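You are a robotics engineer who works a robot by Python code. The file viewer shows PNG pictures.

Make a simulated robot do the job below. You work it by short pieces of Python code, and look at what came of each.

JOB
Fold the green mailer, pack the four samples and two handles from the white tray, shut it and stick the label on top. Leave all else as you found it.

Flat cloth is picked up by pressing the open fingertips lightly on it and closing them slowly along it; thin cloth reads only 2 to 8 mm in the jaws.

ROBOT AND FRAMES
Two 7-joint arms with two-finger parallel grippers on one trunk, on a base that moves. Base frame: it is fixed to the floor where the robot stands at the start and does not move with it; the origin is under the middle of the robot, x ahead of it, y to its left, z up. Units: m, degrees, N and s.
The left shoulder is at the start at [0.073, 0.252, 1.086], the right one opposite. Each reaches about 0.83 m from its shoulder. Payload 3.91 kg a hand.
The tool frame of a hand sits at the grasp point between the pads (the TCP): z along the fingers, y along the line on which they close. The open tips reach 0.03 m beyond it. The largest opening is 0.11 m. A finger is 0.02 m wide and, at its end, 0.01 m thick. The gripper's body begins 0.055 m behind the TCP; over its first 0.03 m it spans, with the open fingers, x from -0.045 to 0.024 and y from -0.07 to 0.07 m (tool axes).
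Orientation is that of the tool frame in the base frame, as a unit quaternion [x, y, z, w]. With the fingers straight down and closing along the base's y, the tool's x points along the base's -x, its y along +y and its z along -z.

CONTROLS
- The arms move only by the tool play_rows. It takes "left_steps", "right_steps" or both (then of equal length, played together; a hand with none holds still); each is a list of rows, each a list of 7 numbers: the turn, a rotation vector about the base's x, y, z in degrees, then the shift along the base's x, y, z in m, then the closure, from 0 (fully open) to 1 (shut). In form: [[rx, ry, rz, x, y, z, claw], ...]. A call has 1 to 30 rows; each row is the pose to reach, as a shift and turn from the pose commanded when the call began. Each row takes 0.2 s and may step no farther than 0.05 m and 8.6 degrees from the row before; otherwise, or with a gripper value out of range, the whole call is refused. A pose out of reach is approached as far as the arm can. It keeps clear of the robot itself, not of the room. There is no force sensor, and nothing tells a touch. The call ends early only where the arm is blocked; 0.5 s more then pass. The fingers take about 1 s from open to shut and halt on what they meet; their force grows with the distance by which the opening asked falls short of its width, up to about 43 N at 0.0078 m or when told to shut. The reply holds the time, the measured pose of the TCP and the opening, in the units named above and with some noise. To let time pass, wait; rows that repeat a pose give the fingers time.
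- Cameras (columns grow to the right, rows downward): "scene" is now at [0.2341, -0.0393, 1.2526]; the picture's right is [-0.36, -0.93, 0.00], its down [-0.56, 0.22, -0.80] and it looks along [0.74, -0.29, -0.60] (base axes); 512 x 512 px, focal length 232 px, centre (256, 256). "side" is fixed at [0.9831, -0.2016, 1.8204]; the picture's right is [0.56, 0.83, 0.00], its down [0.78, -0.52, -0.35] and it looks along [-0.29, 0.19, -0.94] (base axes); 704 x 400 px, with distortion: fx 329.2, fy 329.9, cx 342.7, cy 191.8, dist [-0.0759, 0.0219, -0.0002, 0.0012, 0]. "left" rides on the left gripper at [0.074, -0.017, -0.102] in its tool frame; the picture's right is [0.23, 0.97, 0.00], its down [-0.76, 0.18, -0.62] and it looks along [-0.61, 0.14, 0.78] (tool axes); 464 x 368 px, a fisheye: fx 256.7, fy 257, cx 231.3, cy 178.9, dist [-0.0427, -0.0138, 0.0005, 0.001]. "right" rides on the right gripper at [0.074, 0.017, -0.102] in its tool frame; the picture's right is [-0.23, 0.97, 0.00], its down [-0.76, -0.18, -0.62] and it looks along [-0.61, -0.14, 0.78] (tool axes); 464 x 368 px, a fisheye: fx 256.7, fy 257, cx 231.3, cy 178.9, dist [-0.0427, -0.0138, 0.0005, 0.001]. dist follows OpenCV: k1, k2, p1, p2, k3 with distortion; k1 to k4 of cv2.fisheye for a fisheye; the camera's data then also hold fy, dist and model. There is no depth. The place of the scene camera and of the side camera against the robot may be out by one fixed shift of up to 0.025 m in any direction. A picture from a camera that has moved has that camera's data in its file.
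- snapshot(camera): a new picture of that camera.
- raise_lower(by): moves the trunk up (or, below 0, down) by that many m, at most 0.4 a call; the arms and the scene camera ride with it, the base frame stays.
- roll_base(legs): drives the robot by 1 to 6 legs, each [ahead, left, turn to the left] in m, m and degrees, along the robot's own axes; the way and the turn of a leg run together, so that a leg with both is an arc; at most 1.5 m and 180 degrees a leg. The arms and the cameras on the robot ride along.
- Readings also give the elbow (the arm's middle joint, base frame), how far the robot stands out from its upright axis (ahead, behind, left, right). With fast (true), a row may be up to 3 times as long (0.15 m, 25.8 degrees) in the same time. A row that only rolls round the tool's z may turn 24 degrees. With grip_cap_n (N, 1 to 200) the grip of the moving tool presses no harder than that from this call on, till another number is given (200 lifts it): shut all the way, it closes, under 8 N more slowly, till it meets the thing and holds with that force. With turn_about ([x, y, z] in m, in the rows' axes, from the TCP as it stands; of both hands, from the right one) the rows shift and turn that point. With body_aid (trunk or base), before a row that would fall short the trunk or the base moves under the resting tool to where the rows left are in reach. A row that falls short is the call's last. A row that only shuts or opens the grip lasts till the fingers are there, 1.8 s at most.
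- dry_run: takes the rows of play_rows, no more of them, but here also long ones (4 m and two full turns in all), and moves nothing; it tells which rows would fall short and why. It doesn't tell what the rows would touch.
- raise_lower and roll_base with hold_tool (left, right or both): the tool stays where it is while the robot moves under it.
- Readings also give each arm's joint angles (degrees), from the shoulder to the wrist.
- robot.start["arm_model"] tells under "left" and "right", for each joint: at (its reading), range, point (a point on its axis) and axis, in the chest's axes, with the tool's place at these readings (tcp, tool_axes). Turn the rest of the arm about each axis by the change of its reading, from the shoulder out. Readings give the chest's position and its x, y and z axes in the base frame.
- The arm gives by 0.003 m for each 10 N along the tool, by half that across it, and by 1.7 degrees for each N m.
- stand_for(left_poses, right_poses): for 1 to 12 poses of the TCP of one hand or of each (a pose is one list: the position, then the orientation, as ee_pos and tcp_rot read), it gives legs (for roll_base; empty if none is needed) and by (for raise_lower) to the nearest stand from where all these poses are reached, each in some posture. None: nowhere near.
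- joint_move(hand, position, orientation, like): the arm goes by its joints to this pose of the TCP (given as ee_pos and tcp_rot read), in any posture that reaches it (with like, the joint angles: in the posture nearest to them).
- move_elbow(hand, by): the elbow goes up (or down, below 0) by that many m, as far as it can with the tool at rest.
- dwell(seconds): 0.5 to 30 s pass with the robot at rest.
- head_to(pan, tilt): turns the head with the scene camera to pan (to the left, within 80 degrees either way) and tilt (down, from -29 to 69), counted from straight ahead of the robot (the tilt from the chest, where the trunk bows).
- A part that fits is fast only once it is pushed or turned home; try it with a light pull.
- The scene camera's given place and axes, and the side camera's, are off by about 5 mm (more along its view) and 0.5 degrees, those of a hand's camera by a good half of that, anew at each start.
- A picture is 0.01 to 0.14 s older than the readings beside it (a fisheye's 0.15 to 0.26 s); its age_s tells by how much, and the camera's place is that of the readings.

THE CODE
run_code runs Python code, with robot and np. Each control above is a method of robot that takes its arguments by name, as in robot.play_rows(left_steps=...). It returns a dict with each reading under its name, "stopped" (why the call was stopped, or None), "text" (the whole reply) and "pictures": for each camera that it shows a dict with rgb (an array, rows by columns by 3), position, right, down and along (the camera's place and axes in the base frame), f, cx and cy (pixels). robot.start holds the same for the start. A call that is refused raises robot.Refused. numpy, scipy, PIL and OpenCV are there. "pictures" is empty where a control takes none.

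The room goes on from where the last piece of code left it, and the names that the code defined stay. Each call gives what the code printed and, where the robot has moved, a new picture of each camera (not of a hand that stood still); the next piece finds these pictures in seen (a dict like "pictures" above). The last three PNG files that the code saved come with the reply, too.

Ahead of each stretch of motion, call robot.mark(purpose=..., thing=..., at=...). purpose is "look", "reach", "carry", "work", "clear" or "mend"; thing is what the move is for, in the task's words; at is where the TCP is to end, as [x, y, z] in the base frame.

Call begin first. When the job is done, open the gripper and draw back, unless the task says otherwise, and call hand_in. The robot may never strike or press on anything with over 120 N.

Request:
begin()

```text
The code runs in /workdir/runs/start0.
t: 0.0
left_ee_pos: [0.4942, 0.0943, 0.9968]
left_tcp_rot: [0.0, 1.0, -0.001, 0.0]
left_grip_width: 0.1103
left_joint angles: [131.2, 27.1, -86.3, 99.2, -79.4, 96.8, -107.0]
left_elbow: [0.3775, 0.3744, 1.144]
right_ee_pos: [0.4732, -0.3783, 1.0457]
right_tcp_rot: [-0.001, 1.0, -0.001, 0.0]
right_grip_width: 0.11
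right_joint angles: [1.2, 125.7, 35.1, 103.0, 119.9, -83.5, 30.8]
right_elbow: [0.1971, -0.5142, 1.2548]
trunk travel left (down, up): [-0.35, 0.164]
robot x, y, heading: [-0.0019, -0.0029, -0.0]
stands out: [0.541, 0.306, 0.44, 0.592]
chest position: [0.0565, -0.0009, 1.0956]
chest axes: [[0.8595, 0.0, -0.5112], [0.0, 1.0, 0.0], [0.5112, 0.0, 0.8595]]
head pan, tilt: [-21.0, 37.1]
at 0 s; pictures: scene, right, left, side
```

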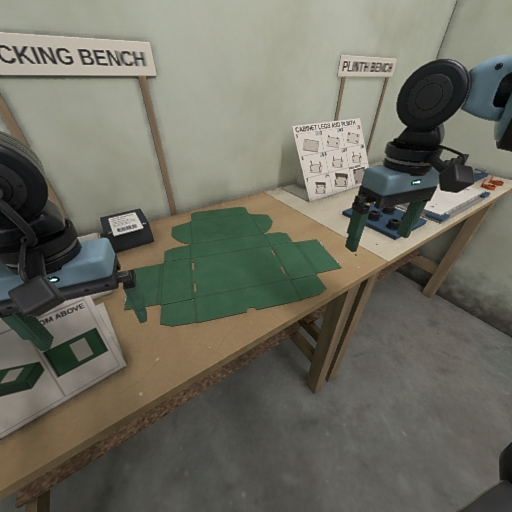

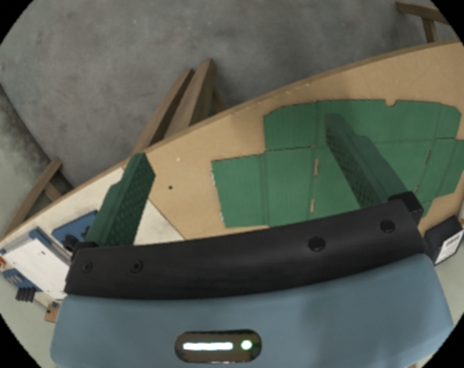

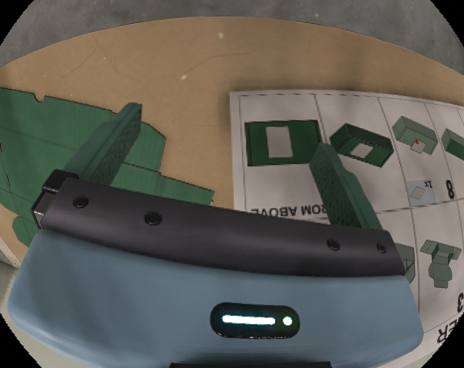

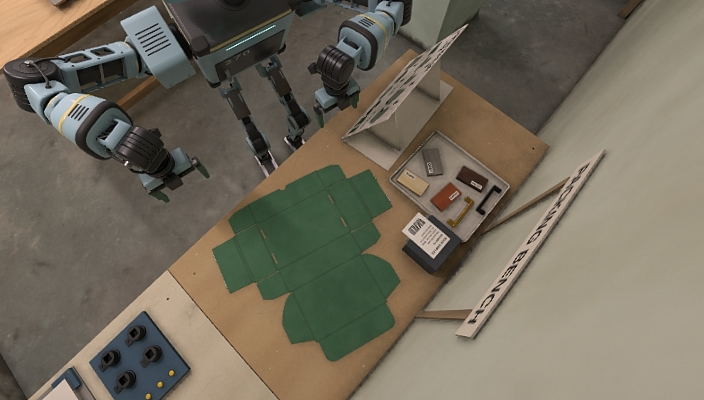

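```python
import numpy as np, cv2, os
from PIL import Image
print(robot.start.keys())
for k,v in robot.start.items():
    if k not in ('pictures',): print(k, v)
for c,p in robot.start['pictures'].items():
    print(c, {k:(v if k!='rgb' else v.shape) for k,v in p.items()})
print(os.getcwd(), os.listdir('.'))
def save(img,name,s=1,crop=None):
    if crop is not None:
        x0,y0,x1,y1=crop; img=img[y0:y1,x0:x1]
    if s!=1: img=cv2.resize(img,None,fx=s,fy=s,interpolation=cv2.INTER_CUBIC)
    Image.fromarray(img).save(name)
P=robot.start['pictures']
save(P['side']['rgb'],'a.png',4,(190,120,530,380))
save(P['scene']['rgb'],'b.png',4,(0,180,360,440))
save(P['left']['rgb'],'c.png',3)
```

```text
dict_keys(['stopped', 'text', 't', 'left_ee_pos', 'left_tcp_rot', 'left_grip_width', 'left_joint angles', 'left_elbow', 'right_ee_pos', 'right_tcp_rot', 'right_grip_width', 'right_joint angles', 'right_elbow', 'trunk travel left (down, up)', 'robot x, y, heading', 'stands out', 'chest position', 'chest axes', 'head pan, tilt', 'pictures', 'arm_model'])
stopped None
text t: 0.0
left_ee_pos: [0.4942, 0.0943, 0.9968]
left_tcp_rot: [0.0, 1.0, -0.001, 0.0]
left_grip_width: 0.1103
left_joint angles: [131.2, 27.1, -86.3, 99.2, -79.4, 96.8, -107.0]
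left_elbow: [0.3775, 0.3744, 1.144]
right_ee_pos: [0.4732, -0.3783, 1.0457]
right_tcp_rot: [-0.001, 1.0, -0.001, 0.0]
right_grip_width: 0.11
right_joint angles: [1.2, 125.7, 35.1, 103.0, 119.9, -83.5, 30.8]
right_elbow: [0.1971, -0.5142, 1.2548]
trunk travel left (down, up): [-0.35, 0.164]
robot x, y, heading: [-0.0019, -0.0029, -0.0]
stands out: [0.541, 0.306, 0.44, 0.592]
chest position: [0.0565, -0.0009, 1.0956]
chest axes: [[0.8595, 0.0, -0.5112], [0.0, 1.0, 0.0], [0.5112, 0.0, 0.8595]]
head pan, tilt: [-21.0, 37.1]
t 0.0
left_ee_pos [0.4942, 0.0943, 0.9968]
left_tcp_rot [0.0, 1.0, -0.001, 0.0]
left_grip_width 0.1103
left_joint angles [131.2, 27.1, -86.3, 99.2, -79.4, 96.8, -107.0]
left_elbow [0.3775, 0.3744, 1.144]
right_ee_pos [0.4732, -0.3783, 1.0457]
right_tcp_rot [-0.001, 1.0, -0.001, 0.0]
right_grip_width 0.11
right_joint angles [1.2, 125.7, 35.1, 103.0, 119.9, -83.5, 30.8]
right_elbow [0.1971, -0.5142, 1.2548]
trunk travel left (down, up) [-0.35, 0.164]
robot x, y, heading [-0.0019, -0.0029, -0.0]
stands out [0.541, 0.306, 0.44, 0.592]
chest position [0.0565, -0.0009, 1.0956]
chest axes [[0.8595, 0.0, -0.5112], [0.0, 1.0, 0.0], [0.5112, 0.0, 0.8595]]
head pan, tilt [-21.0, 37.1]
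arm_model {'left': {'at': [131.21, 27.11, -86.25, 99.17, -79.36, 96.84, -106.97], 'range': [[-66.0, 170.0], [-23.0, 147.0], [-147.0, 147.0], [2.0, 144.0], [-164.0, 164.0], [-115.0, 115.0], [-172.0, 172.0]], 'point': [[0.02, 0.182, 0.0], [0.02, 0.252, 0.0], [0.0869, 0.2975, 0.0586], [0.2518, 0.377, 0.2056], [0.2916, 0.2929, 0.2493], [0.331, 0.0946, 0.3017], [0.3591, 0.0946, 0.2545]], 'axis': [[0.0, -1.0, 0.0], [-0.6589, 0.0, 0.7523], [-0.6696, -0.4558, -0.5865], [0.6799, -0.0582, -0.731], [-0.1884, 0.9495, -0.2509], [0.822, 0.2923, 0.4888], [-0.5111, 0.0002, 0.8595]], 'slides': [False, False, False, False, False, False, False], 'tcp': [0.4281, 0.0946, 0.1384], 'tool_axes': [[-0.8595, -0.0005, -0.5111], [-0.0003, 1.0, -0.0004], [0.5111, -0.0002, -0.8595]]}, 'right': {'at': [1.18, 125.72, 35.09, 102.97, 119.88, -83.55, 30.83], 'range': [[-66.0, 170.0], [-23.0, 147.0], [-147.0, 147.0], [2.0, 144.0], [-164.0, 164.0], [-115.0, 115.0], [-172.0, 172.0]], 'point': [[0.02, -0.182, 0.0], [0.02, -0.252, 0.0], [0.0188, -0.3331, 0.0583], [0.0402, -0.5121, 0.2088], [0.123, -0.4835, 0.2625], [0.2882, -0.3771, 0.3336], [0.3163, -0.3771, 0.2864]], 'axis': [[0.0, -1.0, 0.0], [-0.9998, 0.0, -0.0206], [-0.012, -0.8118, 0.5837], [-0.5885, 0.4777, 0.6523], [0.7905, 0.5093, 0.3402], [0.4403, -0.8587, 0.2623], [0.5118, 0.0, -0.8591]], 'slides': [False, False, False, False, False, False, False], 'tcp': [0.3854, -0.3771, 0.1704], 'tool_axes': [[-0.8591, -0.0001, -0.5118], [-0.0001, 1.0, 0.0], [0.5118, 0.0, -0.8591]]}}
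scene {'position': array([ 0.2341, -0.0393,  1.2526]), 'right': array([-0.3588, -0.9334,  0.    ]), 'down': array([-0.5635,  0.2166, -0.7972]), 'along': array([ 0.7441, -0.286 , -0.6038]), 'f': 232.5, 'cx': 256.0, 'cy': 256.0, 'age_s': 0.134, 'rgb': (512, 512, 3)}
right {'position': array([ 0.4017, -0.36  ,  1.1476]), 'right': array([2.270e-01, 9.739e-01, 4.000e-04]), 'down': array([ 0.7625, -0.178 ,  0.622 ]), 'along': array([ 0.6058, -0.1409, -0.783 ]), 'f': 256.7, 'cx': 231.3, 'cy': 178.9, 'fy': 257.0, 'dist': array([-0.0427, -0.0138,  0.0005,  0.001 ]), 'model': 'fisheye', 'age_s': 0.198, 'rgb': (368, 464, 3)}
left {'position': array([0.4207, 0.0778, 1.0991]), 'right': array([-0.2284,  0.9735, -0.0013]), 'down': array([0.7617, 0.1795, 0.6225]), 'along': array([ 0.6063,  0.1412, -0.7826]), 'f': 256.7, 'cx': 231.3, 'cy': 178.9, 'fy': 257.0, 'dist': array([-0.0427, -0.0138,  0.0005,  0.001 ]), 'model': 'fisheye', 'age_s': 0.213, 'rgb': (368, 464, 3)}
side {'position': array([ 0.9831, -0.2016,  1.8204]), 'right': array([0.5587, 0.8293, 0.    ]), 'down': array([ 0.7778, -0.524 , -0.3469]), 'along': array([-0.2877,  0.1938, -0.9379]), 'f': 329.2, 'cx': 342.7, 'cy': 191.8, 'fy': 329.9, 'dist': array([-0.0759,  0.0219, -0.0002,  0.0012,  0.    ]), 'model': 'radial', 'age_s': 0.134, 'rgb': (400, 704, 3)}
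/workdir/runs/start0 ['now.json', '.link', '.new', '.mark', '.shown', 'printed.txt', 'pics']
at 0 s; pictures: a.png, b.png, c.png
```

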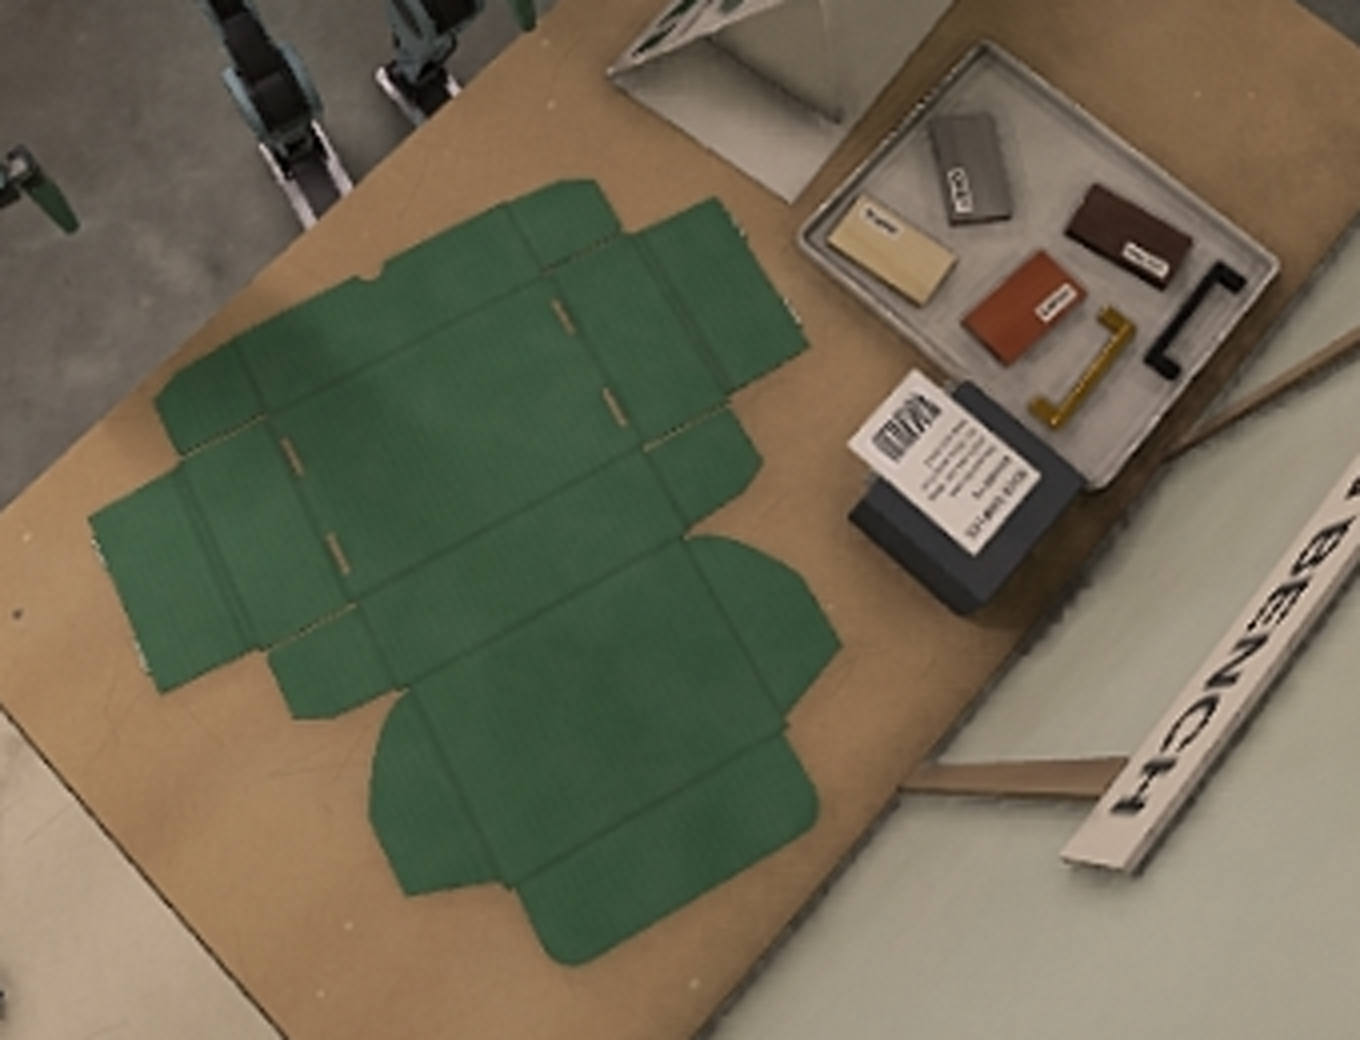

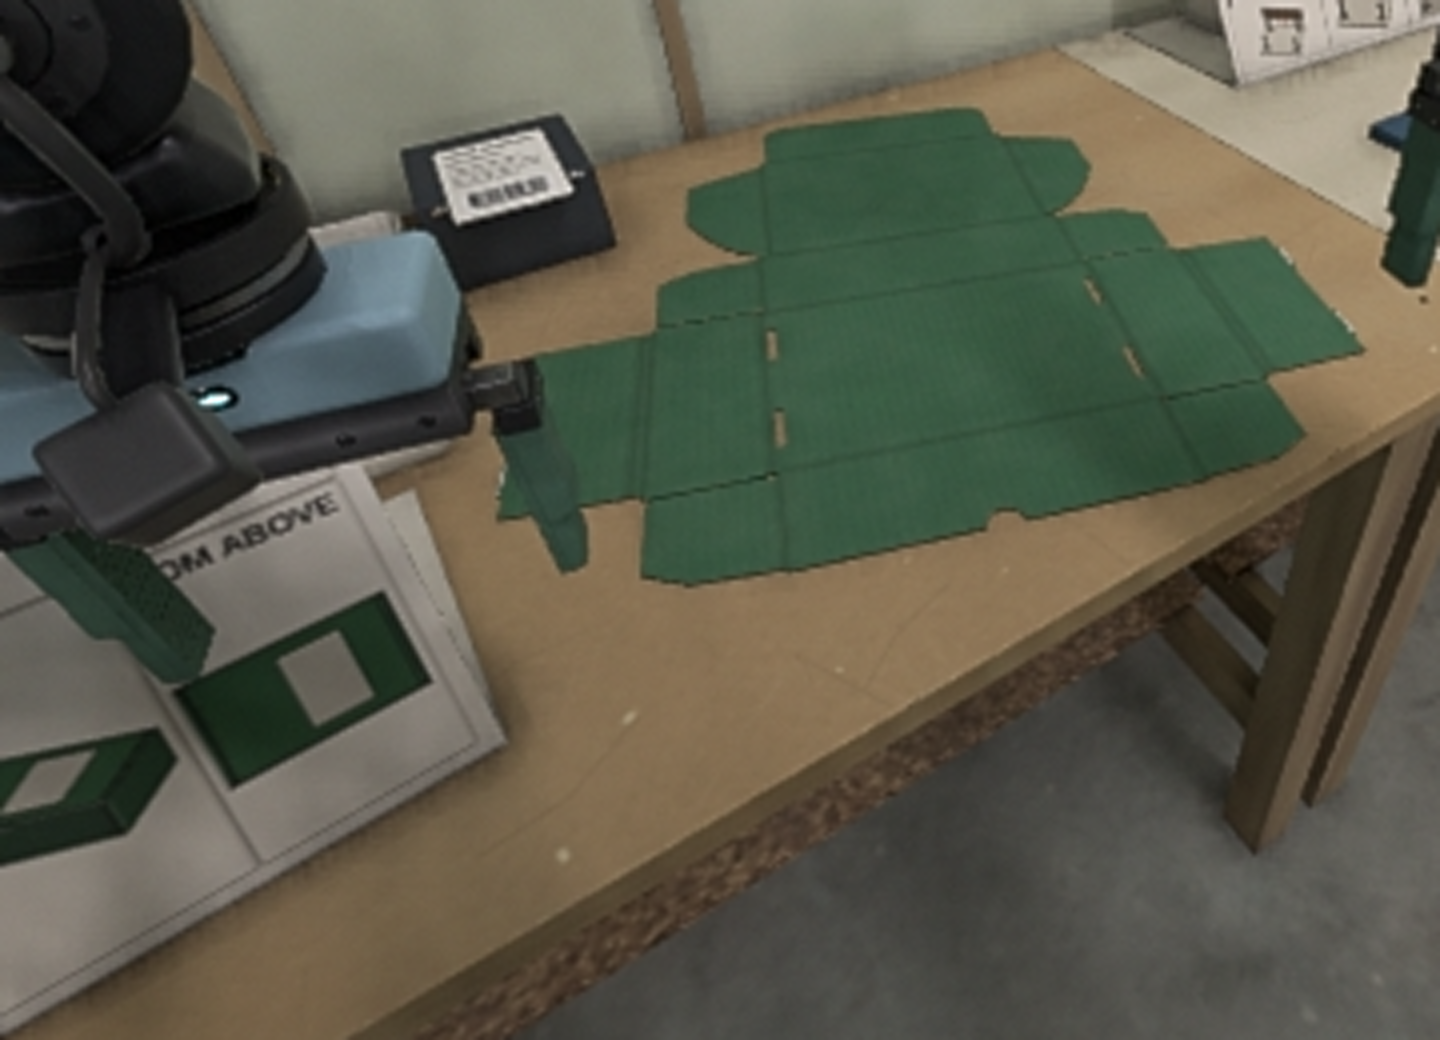

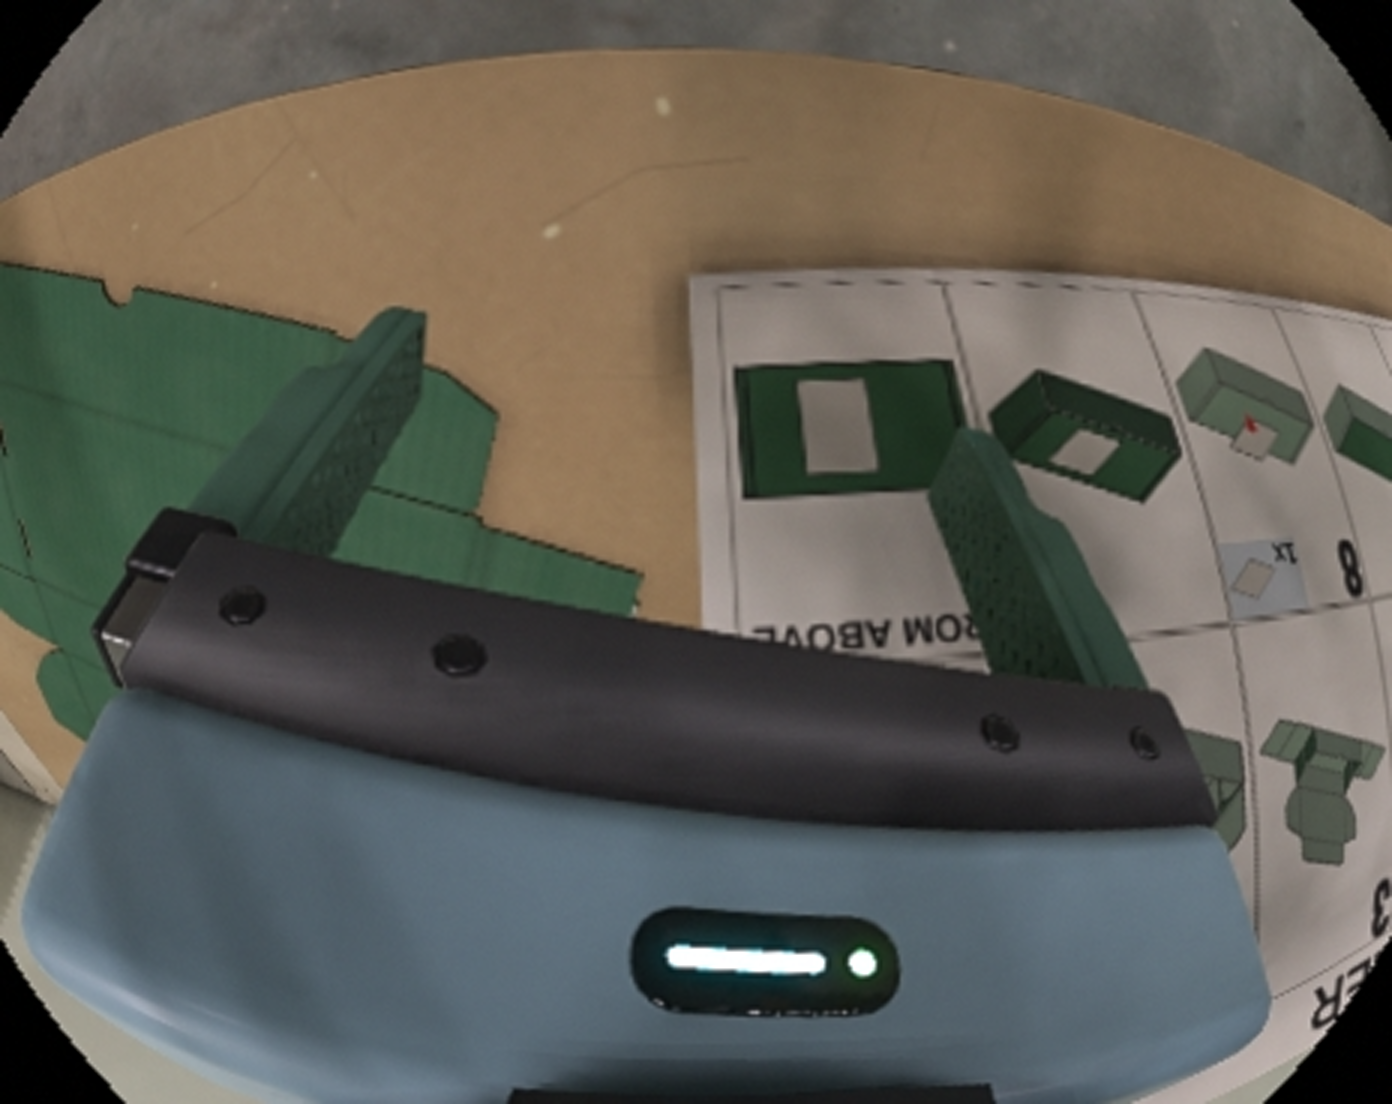

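```python
from scipy.spatial.transform import Rotation as Rot
from scipy.optimize import least_squares
def Kof(p): return np.array([[p['f'],0,p['cx']],[0,p.get('fy',p['f']),p['cy']],[0,0,1.]])
def Rof(p):
    R=np.array([p['right'],p['down'],p['along']],float).T
    u,s,vt=np.linalg.svd(R); return u@vt
def ray(p,uv):
    uv=np.array(uv,float).reshape(-1,1,2); K=Kof(p); m=p.get('model')
    if m=='fisheye': n=cv2.fisheye.undistortPoints(uv,K,np.array(p['dist'],float))
    elif m=='radial': n=cv2.undistortPointsIter(uv,K,np.array(p['dist'],float),None,None,(3,50,1e-9))
    else: n=(uv-[p['cx'],p['cy']])/p['f']
    n=n.reshape(-1,2); d=np.c_[n,np.ones(len(n))]@Rof(p).T
    return d/np.linalg.norm(d,axis=1)[:,None]
def proj(p,X):
    X=np.array(X,float).reshape(-1,3); c=(X-p['position'])@Rof(p); K=Kof(p); m=p.get('model')
    if m=='fisheye':
        r=np.hypot(c[:,0],c[:,1]); th=np.arctan2(r,c[:,2]); k=p['dist']
        td=th*(1+k[0]*th**2+k[1]*th**4+k[2]*th**6+k[3]*th**8)
        n=c[:,:2]/np.maximum(r,1e-9)[:,None]*td[:,None]
        return n*[K[0,0],K[1,1]]+[K[0,2],K[1,2]]
    if m=='radial':
        return cv2.projectPoints(c.reshape(-1,1,3),np.zeros(3),np.zeros(3),K,np.array(p['dist'],float))[0].reshape(-1,2)
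    return c[:,:2]/c[:,2:]*p['f']+[p['cx'],p['cy']]
def onz(p,uv,z):
    d=ray(p,uv); o=np.array(p['position']); return o+d*((z-o[2])/d[:,2])[:,None]
def tri(obs):
    A=np.zeros((3,3));b=np.zeros(3);L=[]
    for p,uv in obs:
        d=ray(p,uv)[0];M=np.eye(3)-np.outer(d,d);A+=M;b+=M@p['position'];L.append((M,p['position']))
    X=np.linalg.solve(A,b); return X,[round(float(np.linalg.norm(M@(X-o))),4) for M,o in L]
def un(u,v,s,x0=0,y0=0): return ((u+.5)/s-.5+x0,(v+.5)/s-.5+y0)
np.set_printoptions(precision=4,suppress=True,linewidth=160)
S0=P['side'];C0=P['scene'];L0=P['left'];R0=P['right']
pairs={'notch':((372,275),(1005,513),(120,303)),
'Lwall front':((718,197),(497,520),(641,573)),
'Rwall front':((88,518),(1365,350),None),
'Rwall back':((160,695),(1268,238),None),
'FL base':((545,275),(775,475),None),
'FR base':((267,415),(1163,400),None),
'BR':((355,603),(1083,260),None),
'BL':((643,448),(762,313),None),
'lidBL':((785,727),(765,165),None),
'lidBR':((513,888),(998,135),None),
'earFL':((597,180),(643,577),(498,413)),
}
for k,(a,b,c) in pairs.items():
    o=[(S0,un(*a,4,190,120)),(C0,un(*b,4,0,180))]
    print(k,tri(o), tri([o[0],(L0,un(*c,3))]) if c else '', tri([o[1],(L0,un(*c,3))]) if c else '')
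save(R0['rgb'],'a.png',3)
```

```text
notch (array([ 0.565 , -0.1529,  0.8399]), [0.0011, 0.0011]) (array([ 0.5575, -0.1554,  0.8327]), [0.0059, 0.0059]) (array([ 0.5496, -0.1482,  0.8516]), [0.0048, 0.0048])
Lwall front (array([0.6642, 0.1164, 0.8387]), [0.0009, 0.0009]) (array([0.6599, 0.1137, 0.8278]), [0.0069, 0.0069]) (array([0.6135, 0.0997, 0.8829]), [0.0036, 0.0036])
Rwall front (array([ 0.612 , -0.4336,  0.8391]), [0.0024, 0.0024])  
Rwall back (array([ 0.7572, -0.4482,  0.8397]), [0.003, 0.003])  
FL base (array([ 0.6422, -0.0367,  0.8384]), [0.0001, 0.0001])  
FR base (array([ 0.6179, -0.2802,  0.8384]), [0.0022, 0.0022])  
BR (array([ 0.78  , -0.2951,  0.8415]), [0.0021, 0.0021])  
BL (array([ 0.8024, -0.0522,  0.8405]), [0.0005, 0.0005])  
lidBL (array([ 1.0264, -0.0855,  0.8412]), [0.0026, 0.0026])  
lidBR (array([ 1.0075, -0.3046,  0.8404]), [0.0033, 0.0033])  
earFL (array([0.5957, 0.0425, 0.8371]), [0.0017, 0.0017]) (array([0.5892, 0.0396, 0.8274]), [0.0075, 0.0075]) (array([0.5667, 0.0369, 0.8651]), [0.0037, 0.0037])
at 0 s; pictures: a.png
```

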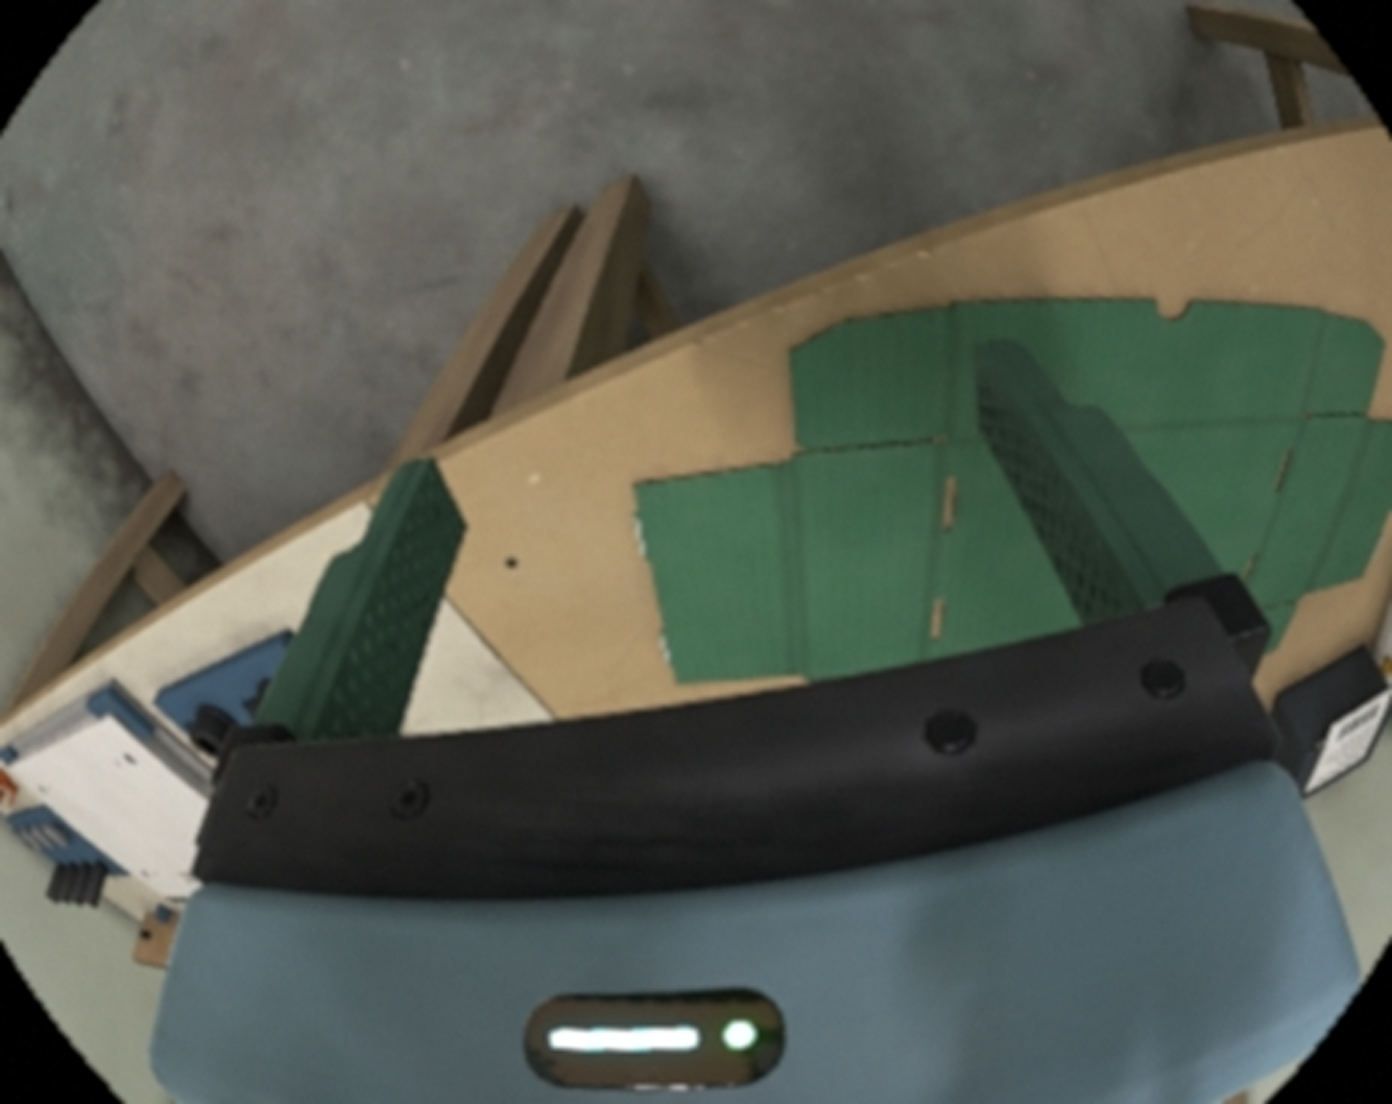

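```python
robot.mark(purpose="look",thing="instruction sheet",at=[0.494,0.094,0.997])
r=robot.head_to(pan=40,tilt=35)
print(r['text'])
p=robot.snapshot(camera='scene')['pictures']['scene']; C1=p
save(p['rgb'],'a.png',3)
```

```text
t: 1.7
left_ee_pos: [0.4942, 0.0943, 0.9968]
left_tcp_rot: [0.0, 1.0, -0.001, 0.0]
left_grip_width: 0.1103
left_joint angles: [131.2, 27.1, -86.3, 99.2, -79.4, 96.8, -107.0]
left_elbow: [0.3775, 0.3744, 1.144]
right_ee_pos: [0.4732, -0.3783, 1.0457]
right_tcp_rot: [-0.001, 1.0, -0.001, 0.0]
right_grip_width: 0.11
right_joint angles: [1.2, 125.7, 35.1, 103.0, 119.9, -83.5, 30.8]
right_elbow: [0.1971, -0.5142, 1.2548]
trunk travel left (down, up): [-0.35, 0.164]
robot x, y, heading: [-0.0019, -0.0029, -0.0]
stands out: [0.541, 0.306, 0.44, 0.592]
chest position: [0.0565, -0.0009, 1.0956]
chest axes: [[0.8595, 0.0, -0.5112], [0.0, 1.0, 0.0], [0.5112, 0.0, 0.8595]]
head pan, tilt: [40.1, 34.9]
at 2 s; pictures: scene, side, a.png
```

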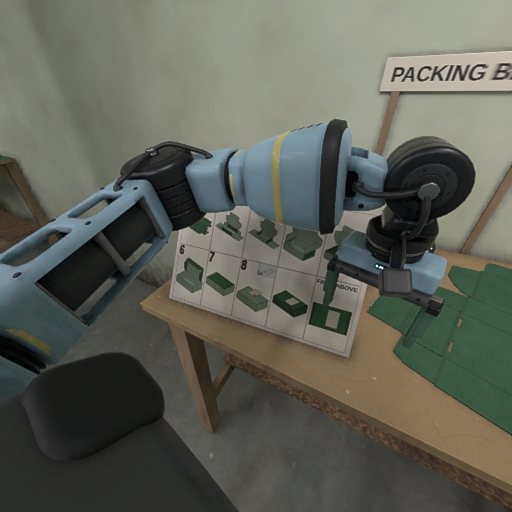

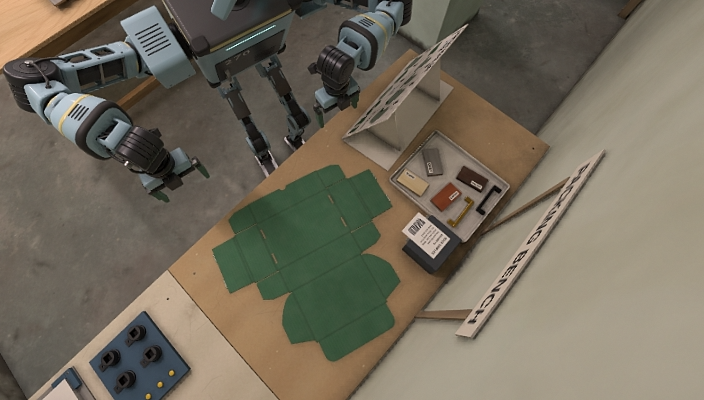

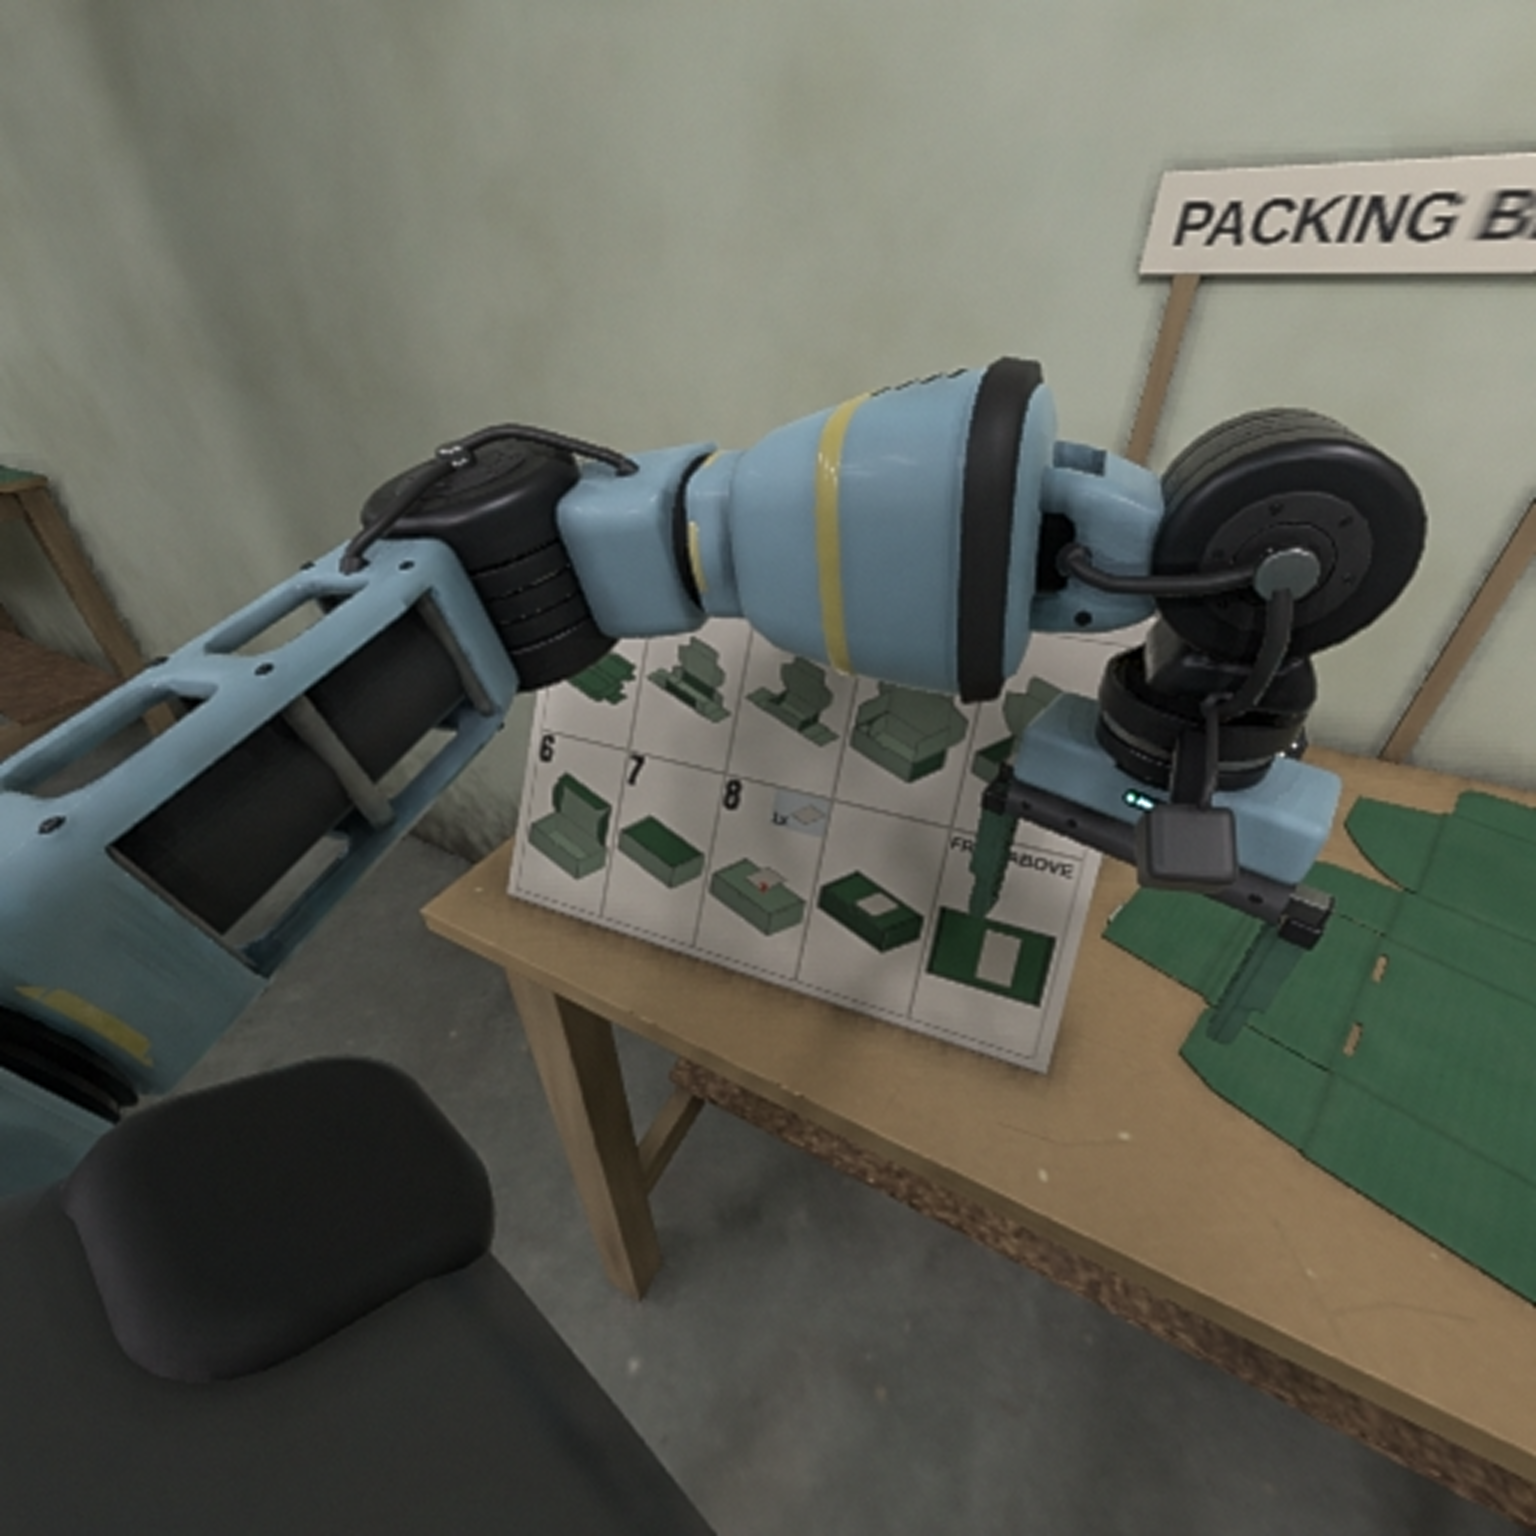

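```python
def snap(c,n=1):
    ps=[robot.snapshot(camera=c)['pictures'][c] for _ in range(n)]
    p=dict(ps[-1]); p['rgb']=np.mean([q['rgb'].astype(float) for q in ps],0).round().astype(np.uint8); return p
C1=snap('scene',4); S0=snap('side',4); L0=snap('left',4); R0=snap('right',4)
save(C1['rgb'],'a.png',8,(165,200,375,365))
save(S0['rgb'],'b.png',8,(335,15,520,180))
save(np.ascontiguousarray(L0['rgb'][::-1,::-1]),'c.png',5,(0,10,240,290))
```

```text
at 2 s; pictures: a.png, b.png, c.png
```

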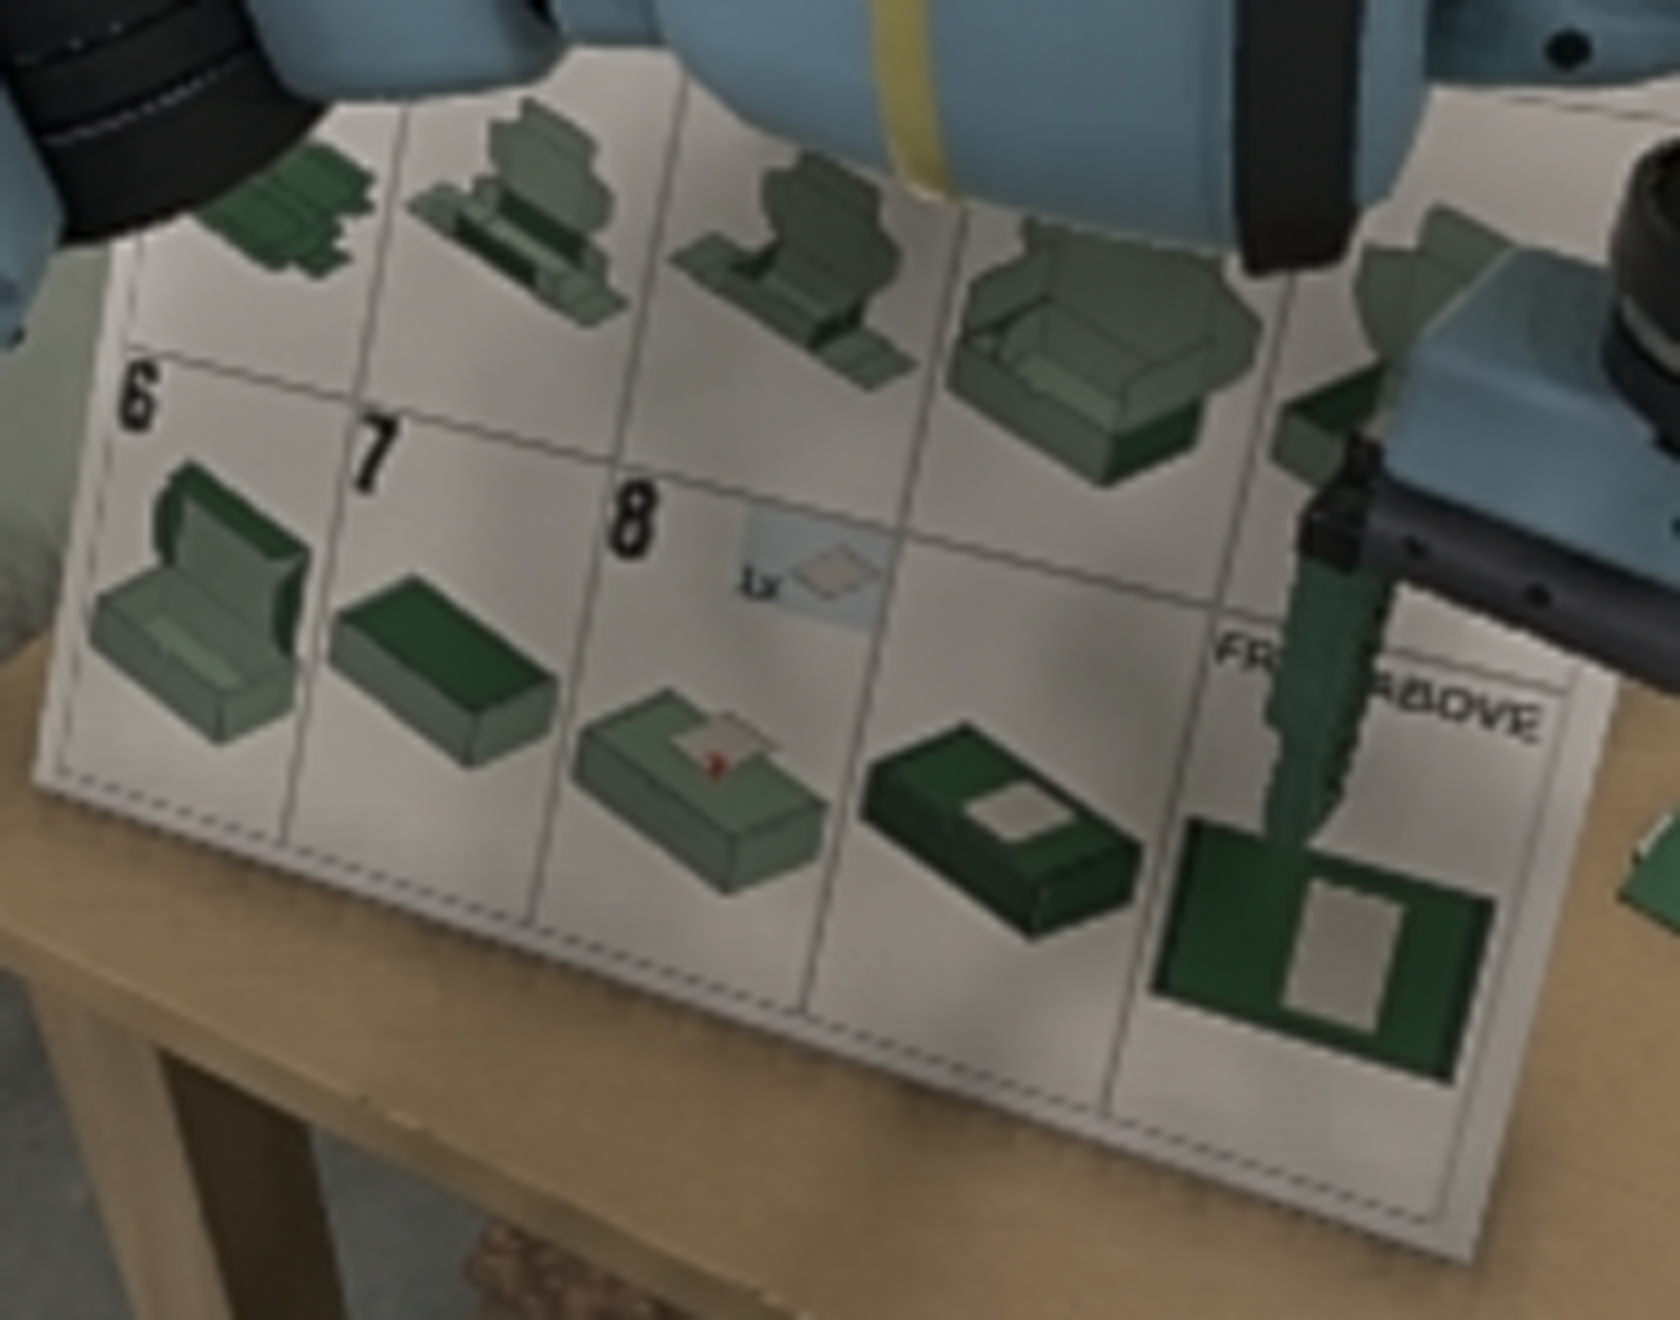

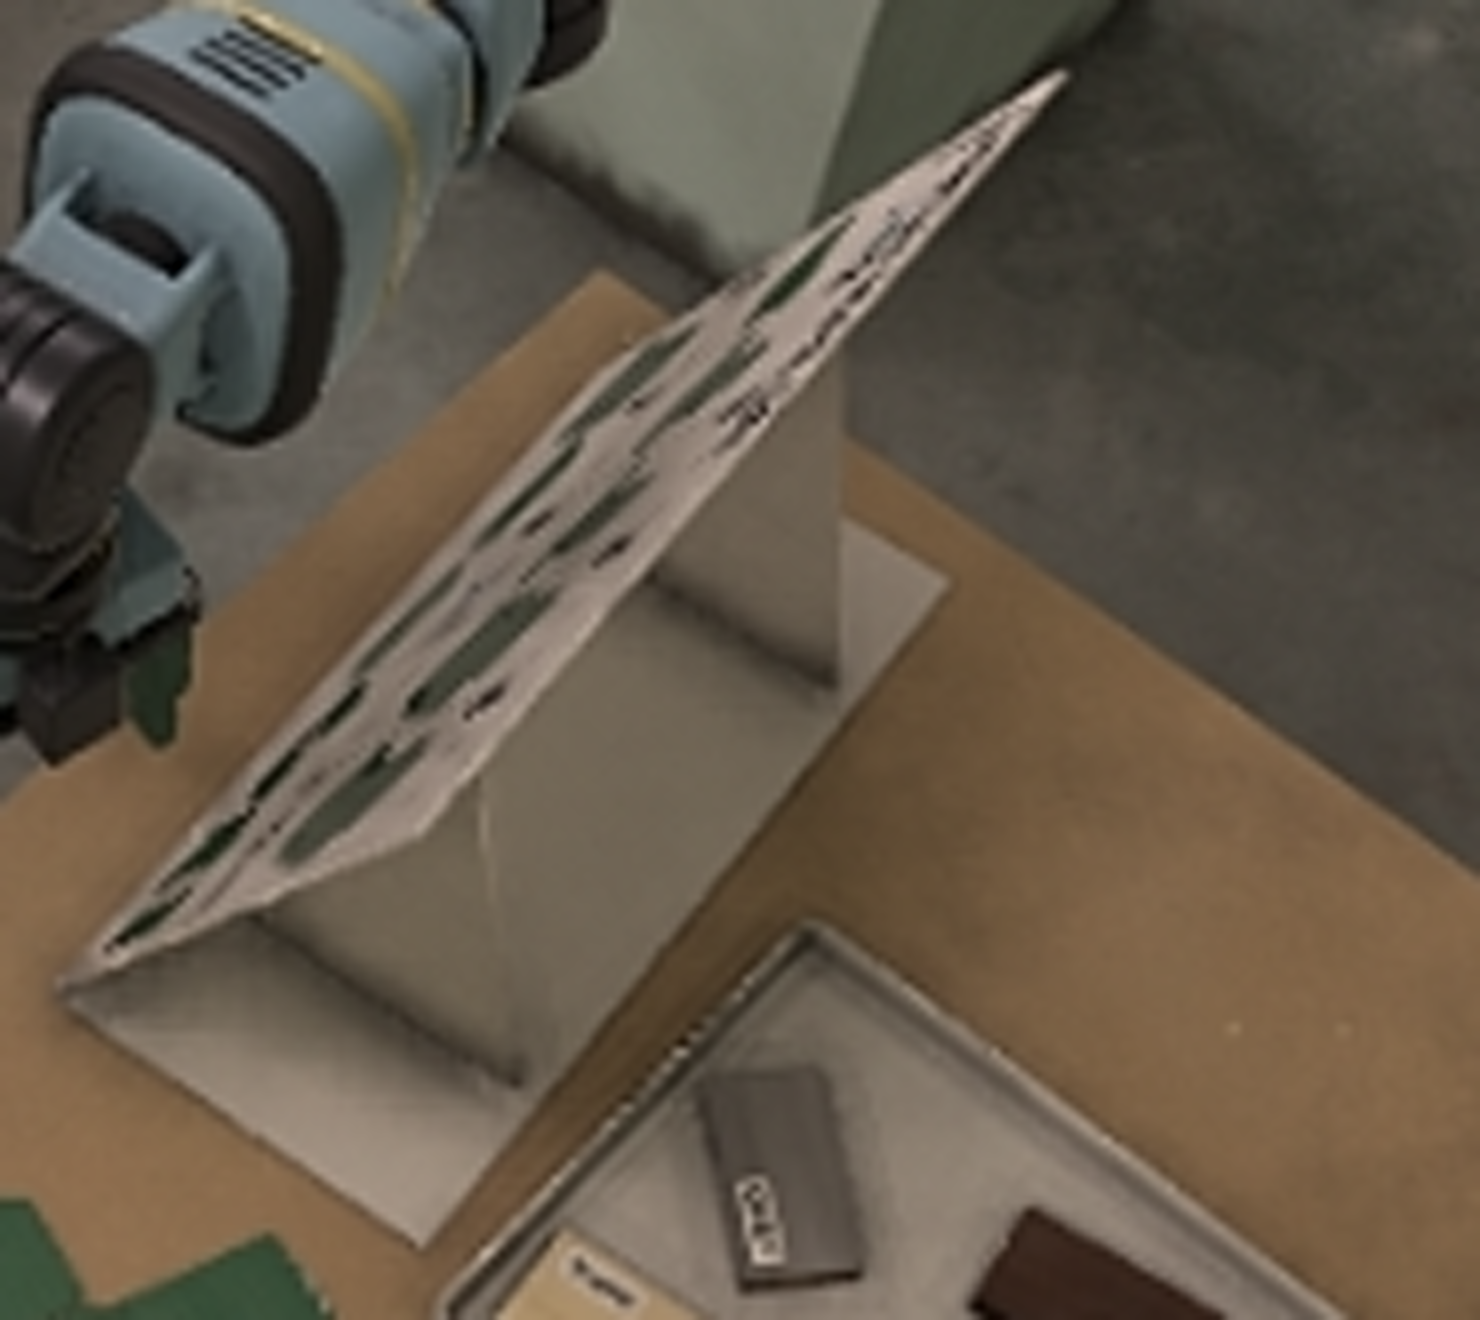

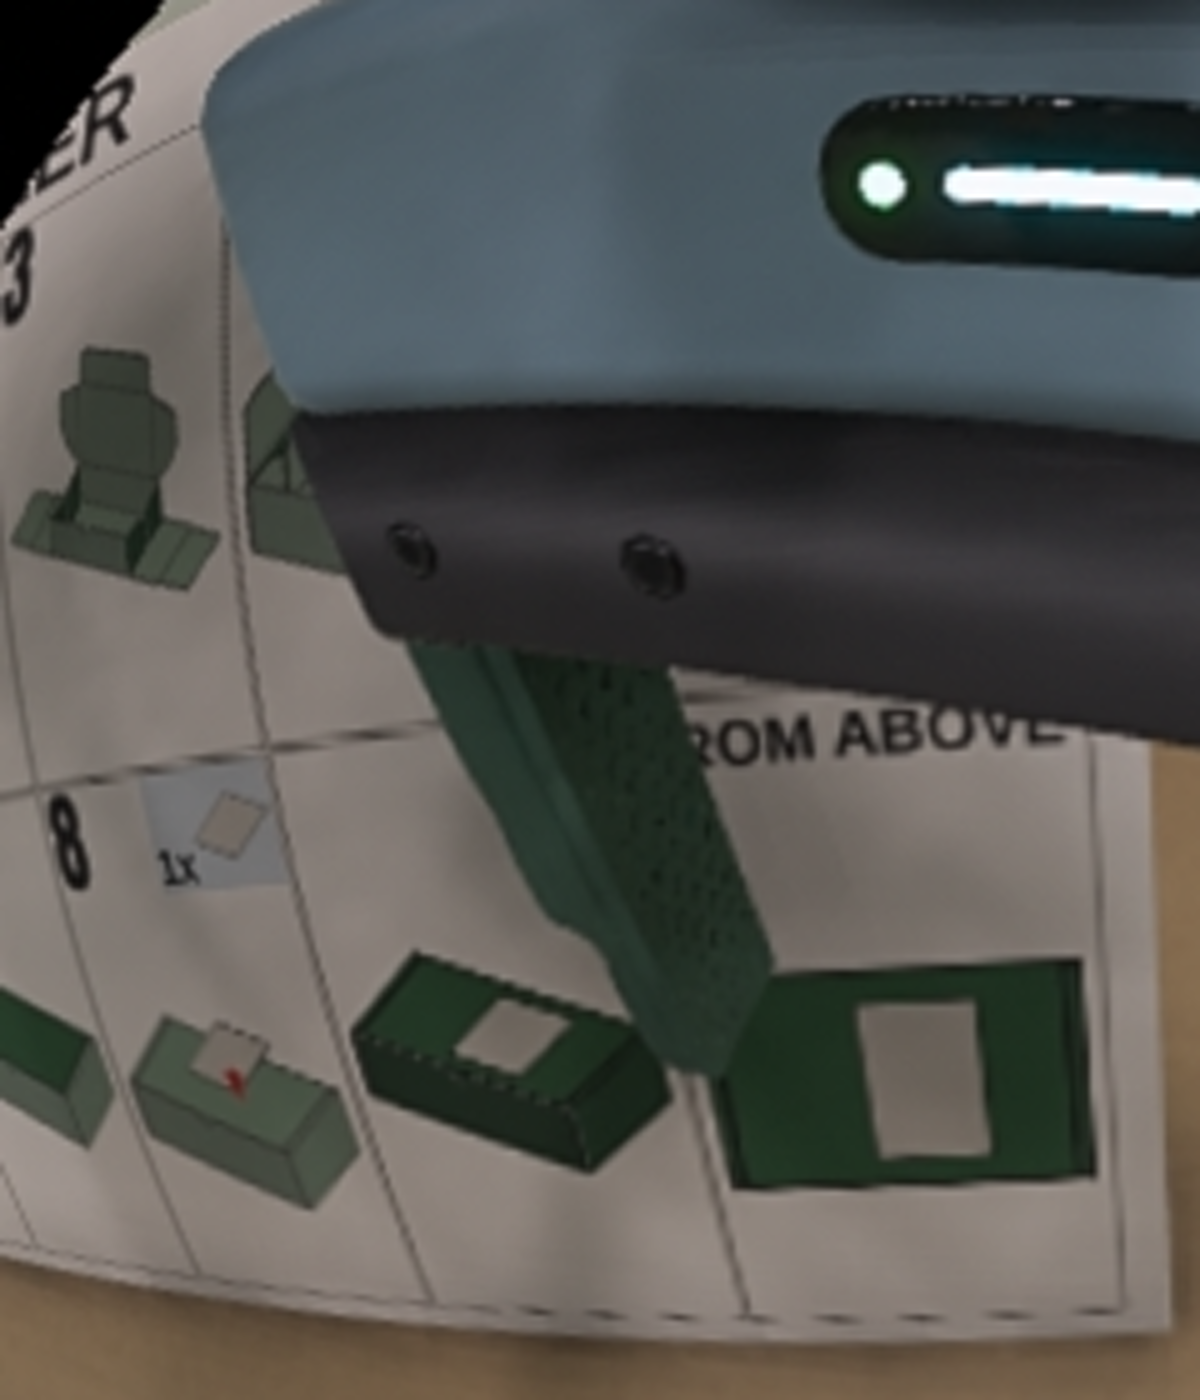

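```python
def topview(p,z,xr,yr,res=0.0005):
    xs=np.arange(xr[1],xr[0],-res); ys=np.arange(yr[1],yr[0],-res)
    X,Y=np.meshgrid(xs,ys,indexing='ij')
    uv=proj(p,np.c_[X.ravel(),Y.ravel(),np.full(X.size,z)]).reshape(X.shape+(2,)).astype(np.float32)
    return cv2.remap(p['rgb'],uv[...,0],uv[...,1],cv2.INTER_CUBIC)
def grid(img,xr,yr,res=0.0005,step=0.05):
    img=img.copy()
    for x in np.arange(np.ceil(xr[0]/step)*step,xr[1],step):
        v=int(round((xr[1]-x)/res)); cv2.line(img,(0,v),(15,v),(255,255,0),1); cv2.putText(img,'%.2f'%x,(17,v+4),0,0.45,(255,255,0),1)
    for y in np.arange(np.ceil(yr[0]/step)*step,yr[1],step):
        u=int(round((yr[1]-y)/res)); cv2.line(img,(u,0),(u,15),(255,255,0),1); cv2.putText(img,'%.2f'%y,(u-20,30),0,0.45,(255,255,0),1)
    return img
xr=(0.48,1.15);yr=(-0.52,0.22)
for n,p in (('a',S0),('b',C0),('c',R0)):
    save(grid(topview(p,0.84,xr,yr),xr,yr),n+'.png')
```

```text
at 2 s; pictures: a.png, b.png, c.png
```

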